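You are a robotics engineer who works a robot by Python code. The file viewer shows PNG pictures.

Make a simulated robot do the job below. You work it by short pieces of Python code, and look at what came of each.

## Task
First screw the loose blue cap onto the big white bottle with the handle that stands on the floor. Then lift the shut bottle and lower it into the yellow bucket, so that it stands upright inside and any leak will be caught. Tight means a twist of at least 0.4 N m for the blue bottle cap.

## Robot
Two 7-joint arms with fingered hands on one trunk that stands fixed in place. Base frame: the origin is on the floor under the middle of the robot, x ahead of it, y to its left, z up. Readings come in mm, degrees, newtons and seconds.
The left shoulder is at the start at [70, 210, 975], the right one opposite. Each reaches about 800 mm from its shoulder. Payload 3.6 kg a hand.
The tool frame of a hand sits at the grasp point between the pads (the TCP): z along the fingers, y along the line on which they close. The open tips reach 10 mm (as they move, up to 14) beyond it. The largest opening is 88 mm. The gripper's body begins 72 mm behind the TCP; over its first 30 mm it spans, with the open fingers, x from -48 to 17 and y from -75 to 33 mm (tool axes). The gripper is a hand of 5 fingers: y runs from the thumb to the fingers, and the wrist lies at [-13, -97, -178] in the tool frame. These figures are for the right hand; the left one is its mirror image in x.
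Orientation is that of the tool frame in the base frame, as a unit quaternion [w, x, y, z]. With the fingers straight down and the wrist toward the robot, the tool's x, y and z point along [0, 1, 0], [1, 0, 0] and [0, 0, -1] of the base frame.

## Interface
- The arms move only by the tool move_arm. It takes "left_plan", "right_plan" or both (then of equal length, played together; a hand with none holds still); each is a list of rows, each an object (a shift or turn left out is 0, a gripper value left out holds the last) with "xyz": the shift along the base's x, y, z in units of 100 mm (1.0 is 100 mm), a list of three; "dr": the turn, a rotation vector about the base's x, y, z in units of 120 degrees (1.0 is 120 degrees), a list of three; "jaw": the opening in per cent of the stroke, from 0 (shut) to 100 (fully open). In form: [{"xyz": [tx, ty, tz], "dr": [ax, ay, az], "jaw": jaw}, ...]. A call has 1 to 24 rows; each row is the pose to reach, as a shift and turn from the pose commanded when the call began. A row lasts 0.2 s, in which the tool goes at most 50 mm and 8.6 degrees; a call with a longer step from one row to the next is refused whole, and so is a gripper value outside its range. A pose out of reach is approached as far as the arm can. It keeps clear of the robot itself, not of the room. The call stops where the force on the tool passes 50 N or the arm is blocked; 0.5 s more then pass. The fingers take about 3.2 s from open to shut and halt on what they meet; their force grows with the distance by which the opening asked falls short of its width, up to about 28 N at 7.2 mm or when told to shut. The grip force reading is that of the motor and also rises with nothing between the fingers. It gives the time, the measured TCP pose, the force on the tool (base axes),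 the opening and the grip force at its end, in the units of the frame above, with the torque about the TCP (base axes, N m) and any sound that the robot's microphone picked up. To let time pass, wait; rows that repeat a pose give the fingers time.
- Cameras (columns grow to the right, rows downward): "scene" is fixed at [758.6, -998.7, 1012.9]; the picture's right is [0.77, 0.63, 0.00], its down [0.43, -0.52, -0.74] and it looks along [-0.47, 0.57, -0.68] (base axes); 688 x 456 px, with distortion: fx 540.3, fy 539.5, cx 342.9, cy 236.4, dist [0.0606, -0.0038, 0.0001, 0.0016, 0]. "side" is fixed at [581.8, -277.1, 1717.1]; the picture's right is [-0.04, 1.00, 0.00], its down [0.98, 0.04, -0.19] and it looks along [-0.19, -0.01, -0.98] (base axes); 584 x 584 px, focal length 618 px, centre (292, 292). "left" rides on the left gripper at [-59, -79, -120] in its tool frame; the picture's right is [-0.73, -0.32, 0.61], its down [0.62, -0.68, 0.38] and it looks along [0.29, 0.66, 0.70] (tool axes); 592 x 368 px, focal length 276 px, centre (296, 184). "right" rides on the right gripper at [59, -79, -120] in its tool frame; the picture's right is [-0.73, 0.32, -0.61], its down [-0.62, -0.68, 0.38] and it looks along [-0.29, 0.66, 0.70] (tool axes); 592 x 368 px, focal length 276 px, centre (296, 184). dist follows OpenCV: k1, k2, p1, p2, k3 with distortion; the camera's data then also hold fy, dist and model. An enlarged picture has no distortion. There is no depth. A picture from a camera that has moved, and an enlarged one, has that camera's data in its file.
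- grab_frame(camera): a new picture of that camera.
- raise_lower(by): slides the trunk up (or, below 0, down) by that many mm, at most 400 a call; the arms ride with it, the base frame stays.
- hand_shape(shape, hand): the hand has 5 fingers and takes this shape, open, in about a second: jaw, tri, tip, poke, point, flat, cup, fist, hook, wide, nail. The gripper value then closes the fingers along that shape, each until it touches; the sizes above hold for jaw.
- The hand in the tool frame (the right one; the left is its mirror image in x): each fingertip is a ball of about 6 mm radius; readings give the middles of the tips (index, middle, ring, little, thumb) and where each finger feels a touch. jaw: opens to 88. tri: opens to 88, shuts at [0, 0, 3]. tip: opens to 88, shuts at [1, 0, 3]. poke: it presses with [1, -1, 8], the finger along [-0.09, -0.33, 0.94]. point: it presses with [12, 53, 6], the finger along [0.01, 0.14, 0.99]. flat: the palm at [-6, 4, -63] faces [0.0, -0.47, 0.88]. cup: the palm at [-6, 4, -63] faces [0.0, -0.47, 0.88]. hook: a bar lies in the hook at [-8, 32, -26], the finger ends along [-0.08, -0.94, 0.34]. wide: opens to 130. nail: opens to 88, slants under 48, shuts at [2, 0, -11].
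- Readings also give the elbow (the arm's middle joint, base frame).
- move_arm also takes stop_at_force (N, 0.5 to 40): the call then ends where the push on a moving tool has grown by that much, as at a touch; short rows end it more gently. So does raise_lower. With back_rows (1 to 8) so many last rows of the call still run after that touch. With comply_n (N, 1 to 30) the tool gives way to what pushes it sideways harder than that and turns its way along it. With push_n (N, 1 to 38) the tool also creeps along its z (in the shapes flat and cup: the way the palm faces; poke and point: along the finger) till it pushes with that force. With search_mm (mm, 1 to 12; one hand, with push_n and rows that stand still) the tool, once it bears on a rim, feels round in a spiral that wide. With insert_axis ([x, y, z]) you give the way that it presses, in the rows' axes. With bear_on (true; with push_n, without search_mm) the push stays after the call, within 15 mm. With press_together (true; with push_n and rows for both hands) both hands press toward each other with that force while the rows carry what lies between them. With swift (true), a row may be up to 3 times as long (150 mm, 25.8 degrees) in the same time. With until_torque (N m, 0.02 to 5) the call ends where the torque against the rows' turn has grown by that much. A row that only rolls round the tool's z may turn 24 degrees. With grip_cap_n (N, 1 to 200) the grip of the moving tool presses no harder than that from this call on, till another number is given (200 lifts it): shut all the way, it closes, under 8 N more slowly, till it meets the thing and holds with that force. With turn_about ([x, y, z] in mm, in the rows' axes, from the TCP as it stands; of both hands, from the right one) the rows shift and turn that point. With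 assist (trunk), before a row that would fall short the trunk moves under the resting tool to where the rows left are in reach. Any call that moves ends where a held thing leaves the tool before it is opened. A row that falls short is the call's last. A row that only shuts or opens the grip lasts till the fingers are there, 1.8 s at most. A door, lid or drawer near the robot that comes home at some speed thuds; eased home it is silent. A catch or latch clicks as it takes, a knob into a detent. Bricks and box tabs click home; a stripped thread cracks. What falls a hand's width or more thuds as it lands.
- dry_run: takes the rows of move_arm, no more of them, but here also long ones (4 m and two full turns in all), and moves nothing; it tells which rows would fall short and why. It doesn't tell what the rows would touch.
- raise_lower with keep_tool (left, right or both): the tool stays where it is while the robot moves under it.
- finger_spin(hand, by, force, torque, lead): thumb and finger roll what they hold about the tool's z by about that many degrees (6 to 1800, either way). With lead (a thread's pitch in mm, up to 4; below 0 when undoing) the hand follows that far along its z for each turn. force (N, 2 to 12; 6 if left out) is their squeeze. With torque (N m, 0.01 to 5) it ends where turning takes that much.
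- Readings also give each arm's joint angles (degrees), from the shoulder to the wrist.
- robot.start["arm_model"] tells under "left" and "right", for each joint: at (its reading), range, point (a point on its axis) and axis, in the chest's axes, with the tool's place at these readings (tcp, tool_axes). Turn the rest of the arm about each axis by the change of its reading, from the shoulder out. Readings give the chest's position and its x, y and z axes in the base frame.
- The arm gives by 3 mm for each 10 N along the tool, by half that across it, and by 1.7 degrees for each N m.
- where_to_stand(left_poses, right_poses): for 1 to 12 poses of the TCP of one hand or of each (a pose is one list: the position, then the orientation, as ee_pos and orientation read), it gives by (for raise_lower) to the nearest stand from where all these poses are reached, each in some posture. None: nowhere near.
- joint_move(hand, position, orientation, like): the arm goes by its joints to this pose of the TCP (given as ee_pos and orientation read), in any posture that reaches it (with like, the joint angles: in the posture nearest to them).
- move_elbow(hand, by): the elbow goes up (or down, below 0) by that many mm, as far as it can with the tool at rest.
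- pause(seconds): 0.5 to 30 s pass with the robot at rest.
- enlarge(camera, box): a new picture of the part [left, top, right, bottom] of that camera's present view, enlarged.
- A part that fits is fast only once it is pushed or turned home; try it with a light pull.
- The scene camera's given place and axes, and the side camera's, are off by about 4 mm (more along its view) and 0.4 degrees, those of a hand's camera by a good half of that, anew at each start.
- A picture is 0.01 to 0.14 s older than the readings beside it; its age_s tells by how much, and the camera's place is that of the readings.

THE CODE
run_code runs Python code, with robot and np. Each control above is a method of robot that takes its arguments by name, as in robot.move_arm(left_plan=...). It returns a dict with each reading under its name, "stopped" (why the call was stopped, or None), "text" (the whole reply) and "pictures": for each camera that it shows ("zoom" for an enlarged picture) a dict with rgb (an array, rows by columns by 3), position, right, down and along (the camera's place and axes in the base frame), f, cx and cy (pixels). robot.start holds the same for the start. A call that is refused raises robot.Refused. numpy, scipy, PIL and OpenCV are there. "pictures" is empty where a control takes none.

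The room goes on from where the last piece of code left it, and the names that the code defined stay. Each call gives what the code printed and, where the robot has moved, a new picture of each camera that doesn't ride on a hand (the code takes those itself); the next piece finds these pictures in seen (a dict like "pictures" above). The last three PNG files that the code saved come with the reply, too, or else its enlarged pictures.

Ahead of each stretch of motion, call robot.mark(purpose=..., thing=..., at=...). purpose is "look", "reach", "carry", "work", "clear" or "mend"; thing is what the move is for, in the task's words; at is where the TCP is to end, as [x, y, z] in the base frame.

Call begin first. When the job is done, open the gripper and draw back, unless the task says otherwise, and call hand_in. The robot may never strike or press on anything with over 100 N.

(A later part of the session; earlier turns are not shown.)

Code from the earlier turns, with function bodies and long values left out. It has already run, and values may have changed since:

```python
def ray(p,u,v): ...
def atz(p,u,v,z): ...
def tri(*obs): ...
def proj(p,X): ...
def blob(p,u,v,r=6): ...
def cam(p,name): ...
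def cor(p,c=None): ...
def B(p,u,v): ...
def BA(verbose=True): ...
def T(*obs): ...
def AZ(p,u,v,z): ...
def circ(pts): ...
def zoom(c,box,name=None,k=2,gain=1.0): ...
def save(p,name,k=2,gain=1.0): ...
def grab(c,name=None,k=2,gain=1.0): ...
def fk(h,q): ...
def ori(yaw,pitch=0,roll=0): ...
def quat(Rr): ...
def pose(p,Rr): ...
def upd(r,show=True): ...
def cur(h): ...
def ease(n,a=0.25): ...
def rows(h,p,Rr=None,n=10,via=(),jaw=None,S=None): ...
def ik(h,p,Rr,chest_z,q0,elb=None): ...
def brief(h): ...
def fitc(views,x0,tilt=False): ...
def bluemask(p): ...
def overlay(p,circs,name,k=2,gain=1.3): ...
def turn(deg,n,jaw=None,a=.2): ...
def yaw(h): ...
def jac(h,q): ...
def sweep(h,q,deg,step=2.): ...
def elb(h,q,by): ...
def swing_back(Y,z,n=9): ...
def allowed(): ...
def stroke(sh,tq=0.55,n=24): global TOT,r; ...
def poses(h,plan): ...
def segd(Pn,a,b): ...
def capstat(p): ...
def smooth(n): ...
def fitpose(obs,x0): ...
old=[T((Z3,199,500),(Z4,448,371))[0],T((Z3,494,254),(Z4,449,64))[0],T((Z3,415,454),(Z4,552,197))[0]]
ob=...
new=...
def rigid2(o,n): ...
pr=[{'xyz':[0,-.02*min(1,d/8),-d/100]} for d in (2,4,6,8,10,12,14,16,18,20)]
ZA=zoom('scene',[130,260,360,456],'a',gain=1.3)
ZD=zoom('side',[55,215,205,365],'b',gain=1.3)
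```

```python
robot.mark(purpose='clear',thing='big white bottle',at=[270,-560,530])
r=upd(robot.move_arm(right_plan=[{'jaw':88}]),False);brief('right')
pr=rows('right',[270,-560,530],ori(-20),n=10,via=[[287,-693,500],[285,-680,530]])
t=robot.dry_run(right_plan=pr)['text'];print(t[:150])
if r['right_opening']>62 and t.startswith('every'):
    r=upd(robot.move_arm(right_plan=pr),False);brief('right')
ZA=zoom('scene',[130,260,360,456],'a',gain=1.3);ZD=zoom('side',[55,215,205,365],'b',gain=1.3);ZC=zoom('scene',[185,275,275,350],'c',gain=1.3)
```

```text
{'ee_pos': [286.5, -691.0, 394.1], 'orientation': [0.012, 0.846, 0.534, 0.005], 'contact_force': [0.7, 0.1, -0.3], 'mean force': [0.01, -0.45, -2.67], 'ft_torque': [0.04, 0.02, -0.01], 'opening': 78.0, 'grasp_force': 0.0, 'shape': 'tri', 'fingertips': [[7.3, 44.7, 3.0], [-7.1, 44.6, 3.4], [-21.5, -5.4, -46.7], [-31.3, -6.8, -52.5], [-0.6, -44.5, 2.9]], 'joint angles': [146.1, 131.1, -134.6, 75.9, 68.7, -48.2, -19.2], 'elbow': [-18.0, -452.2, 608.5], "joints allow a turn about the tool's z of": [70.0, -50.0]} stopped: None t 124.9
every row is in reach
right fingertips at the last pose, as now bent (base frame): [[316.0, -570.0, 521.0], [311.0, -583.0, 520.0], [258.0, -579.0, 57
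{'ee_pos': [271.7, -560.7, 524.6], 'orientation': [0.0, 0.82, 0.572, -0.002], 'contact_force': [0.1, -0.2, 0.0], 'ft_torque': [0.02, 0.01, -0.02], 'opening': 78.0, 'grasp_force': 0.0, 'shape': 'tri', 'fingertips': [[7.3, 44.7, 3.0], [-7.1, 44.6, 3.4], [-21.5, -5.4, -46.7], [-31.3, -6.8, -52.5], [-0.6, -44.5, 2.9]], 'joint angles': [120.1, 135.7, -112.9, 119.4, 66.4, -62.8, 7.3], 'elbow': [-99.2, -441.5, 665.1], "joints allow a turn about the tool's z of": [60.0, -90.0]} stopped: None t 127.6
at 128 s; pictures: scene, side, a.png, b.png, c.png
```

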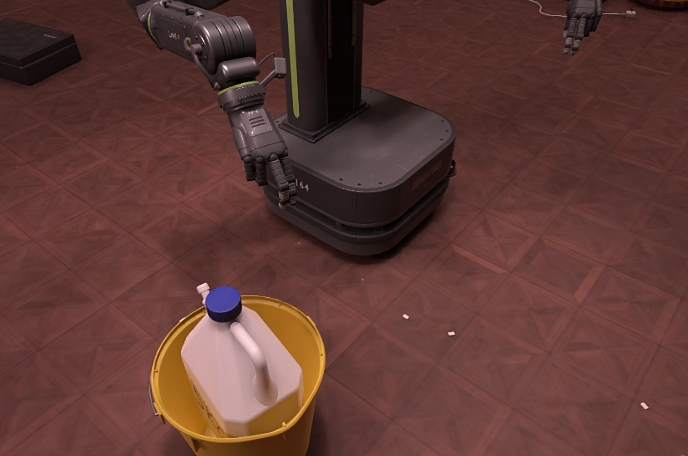

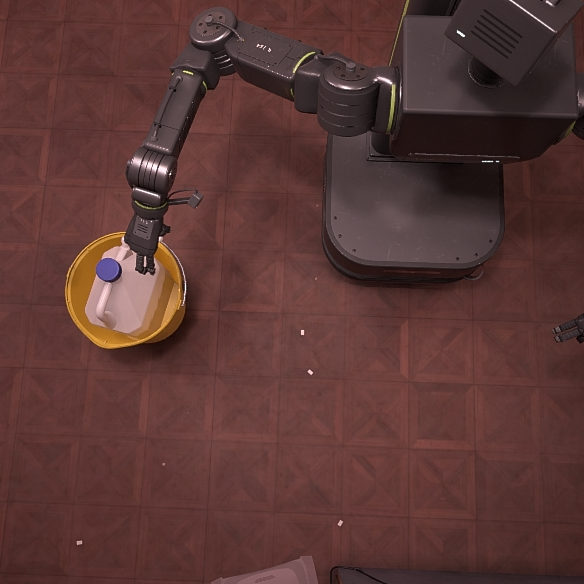

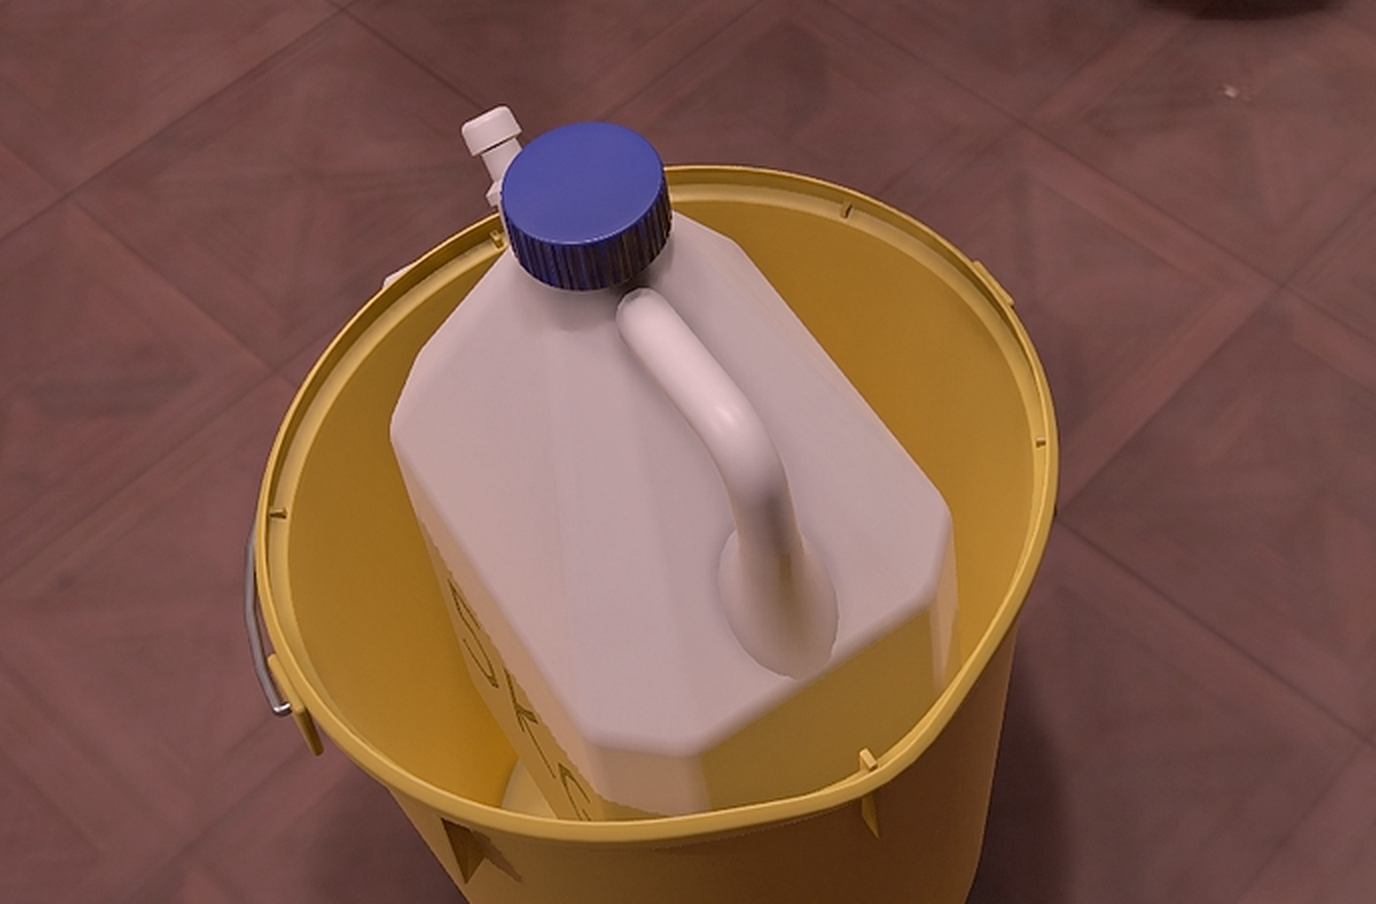

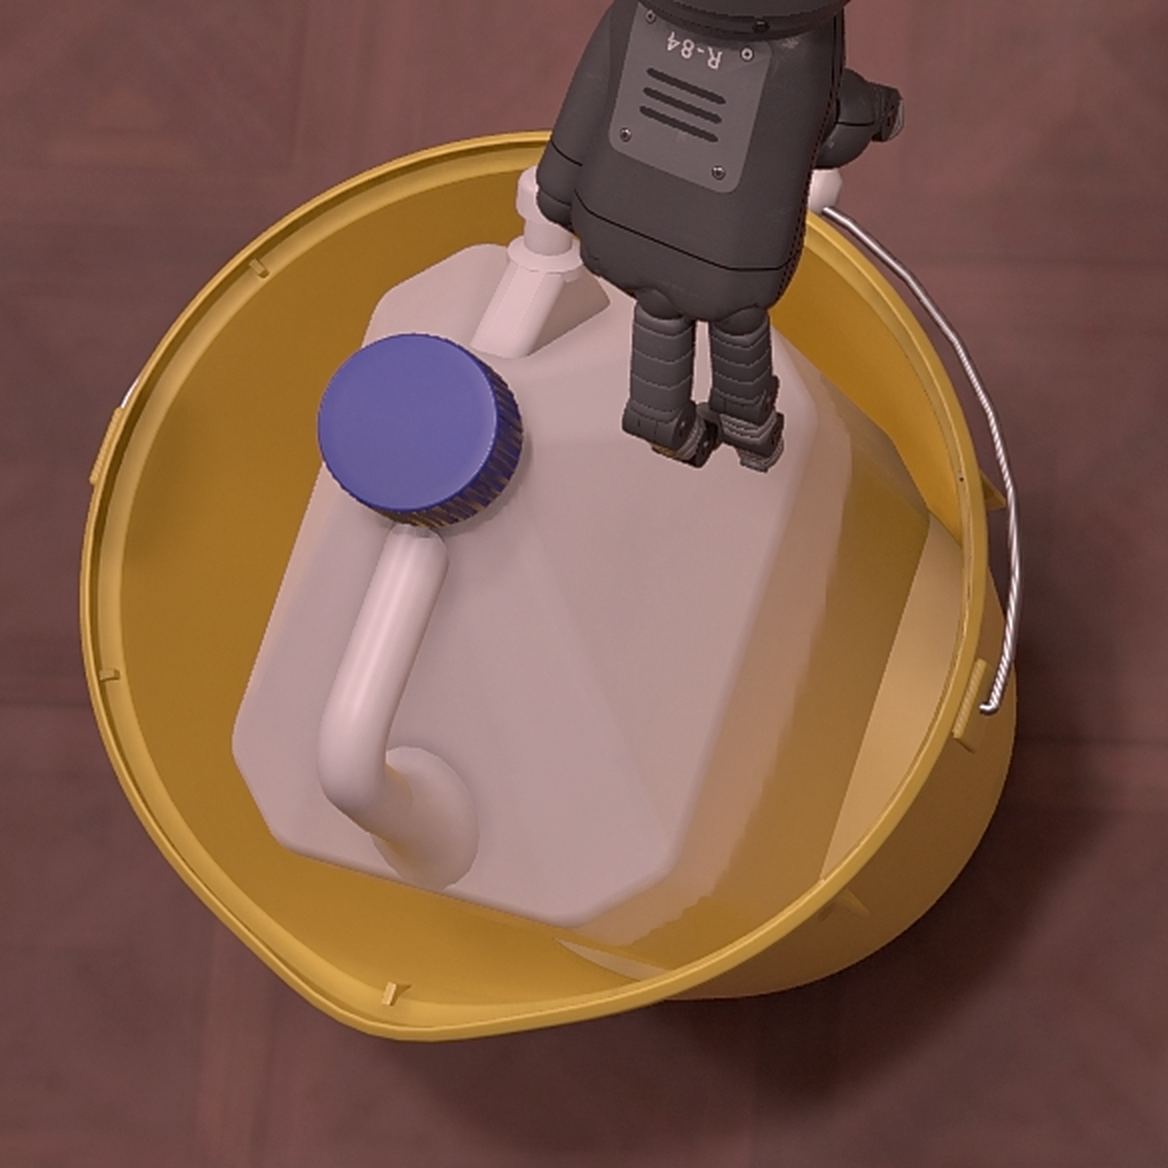

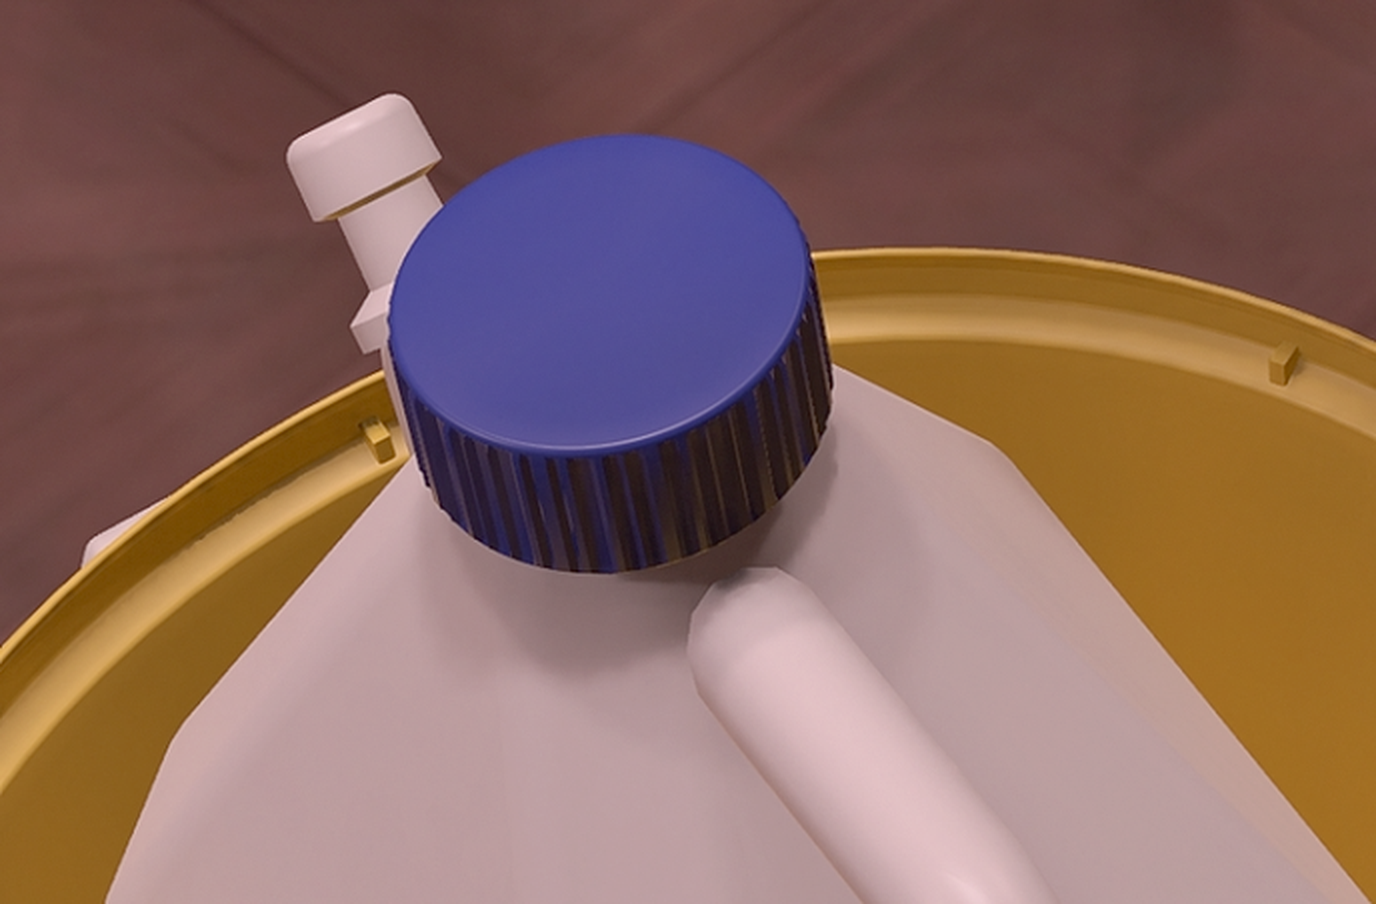

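```python
ob=[(ZA,'d1',390,429),(ZA,'c1',417,353),(ZA,'e1',590,742),(ZA,'f1',693,750),(ZA,'g1',931,600),(ZA,'h1',951,511),(ZA,'a1',738,244),(ZA,'cap',583,182),
(ZD,'cap',408,423),(ZD,'a1',813,424),(ZD,'h1',671,874),(ZD,'g1',572,926),(ZD,'f1',279,845),(ZD,'e1',232,745),(ZD,'d1',383,297),(ZD,'c1',482,244),(ZD,'a0',930,521),(ZD,'b0',892,441)]
X=fitpose(ob,[304,-693,90,0,0,-100])
new=[T((ZD,390/2,994/2),(ZA,868/2,760/2))[0],T((ZD,962/2,479/2),(ZA,846/2,209/2))[0],T((ZD,819/2,886/2),(ZA,1040/2,442/2))[0]]
print([n-o for n,o in zip(new,old)],rigid2(old,new))
r=upd(robot.pause(seconds=1.5),False)
ZC2=zoom('scene',[185,275,275,350]);print(capstat(ZC),capstat(ZC2))
```

```text
foot centre [ 299.9 -699.5   75.5] tilt x,y [0.6 1.4] yaw -103.8 res [0.6 2.4 1.7 0.8 0.3 0.6 1.4 0.3 0.4 2.  1.  1.8 0.8 0.9 0.6 0.7 0.8 2.7]
[array([-1.3, -2.1,  0.9]), array([-8.6, -8.5,  0.6]), array([-6.7, -3.8,  0.8])] (np.float64(2.3), array([ 299.2, -700.5]))
(array([  194,    67,   213,   219, 29148], dtype=int32), [296.57, 155.35]) (array([  194,    67,   213,   219, 29282], dtype=int32), [296.33, 155.82])
at 129 s; pictures: scene, side, 212_zoom.png
```

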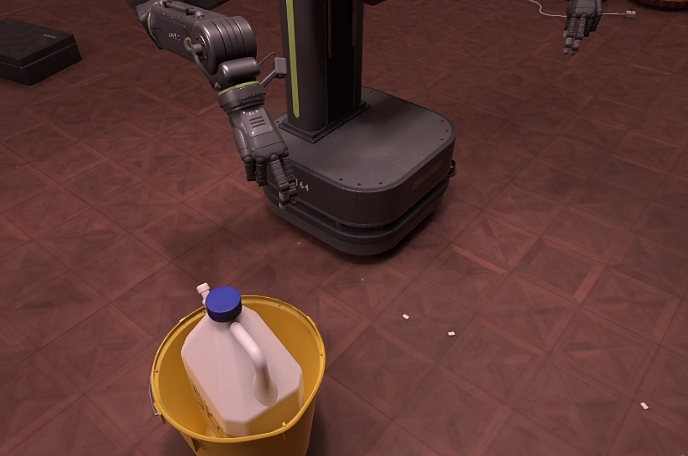

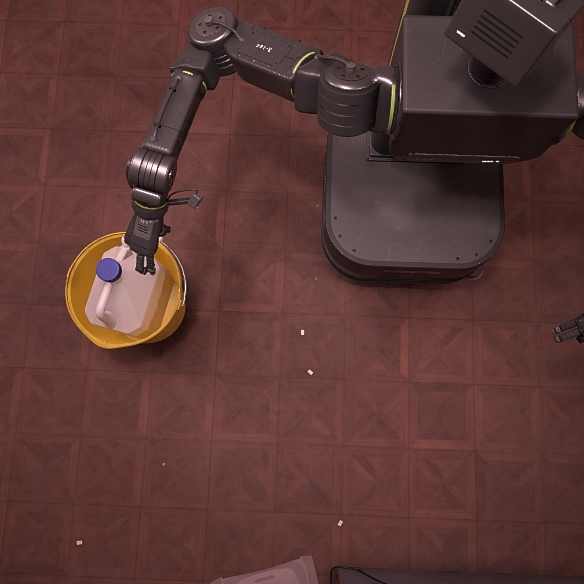

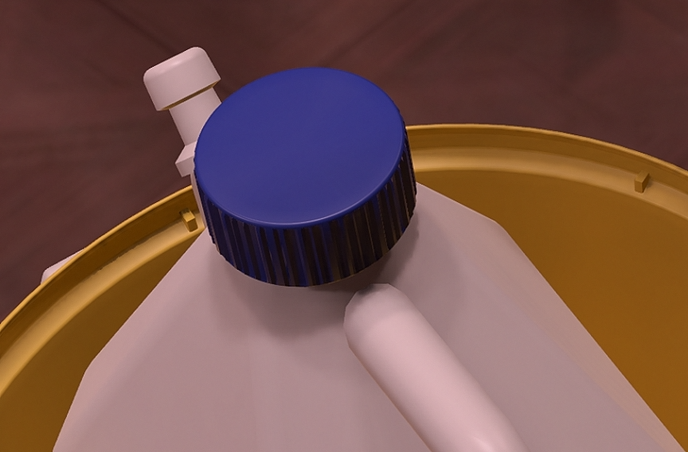

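Request:
hand_in()

```text
Handed in.
```

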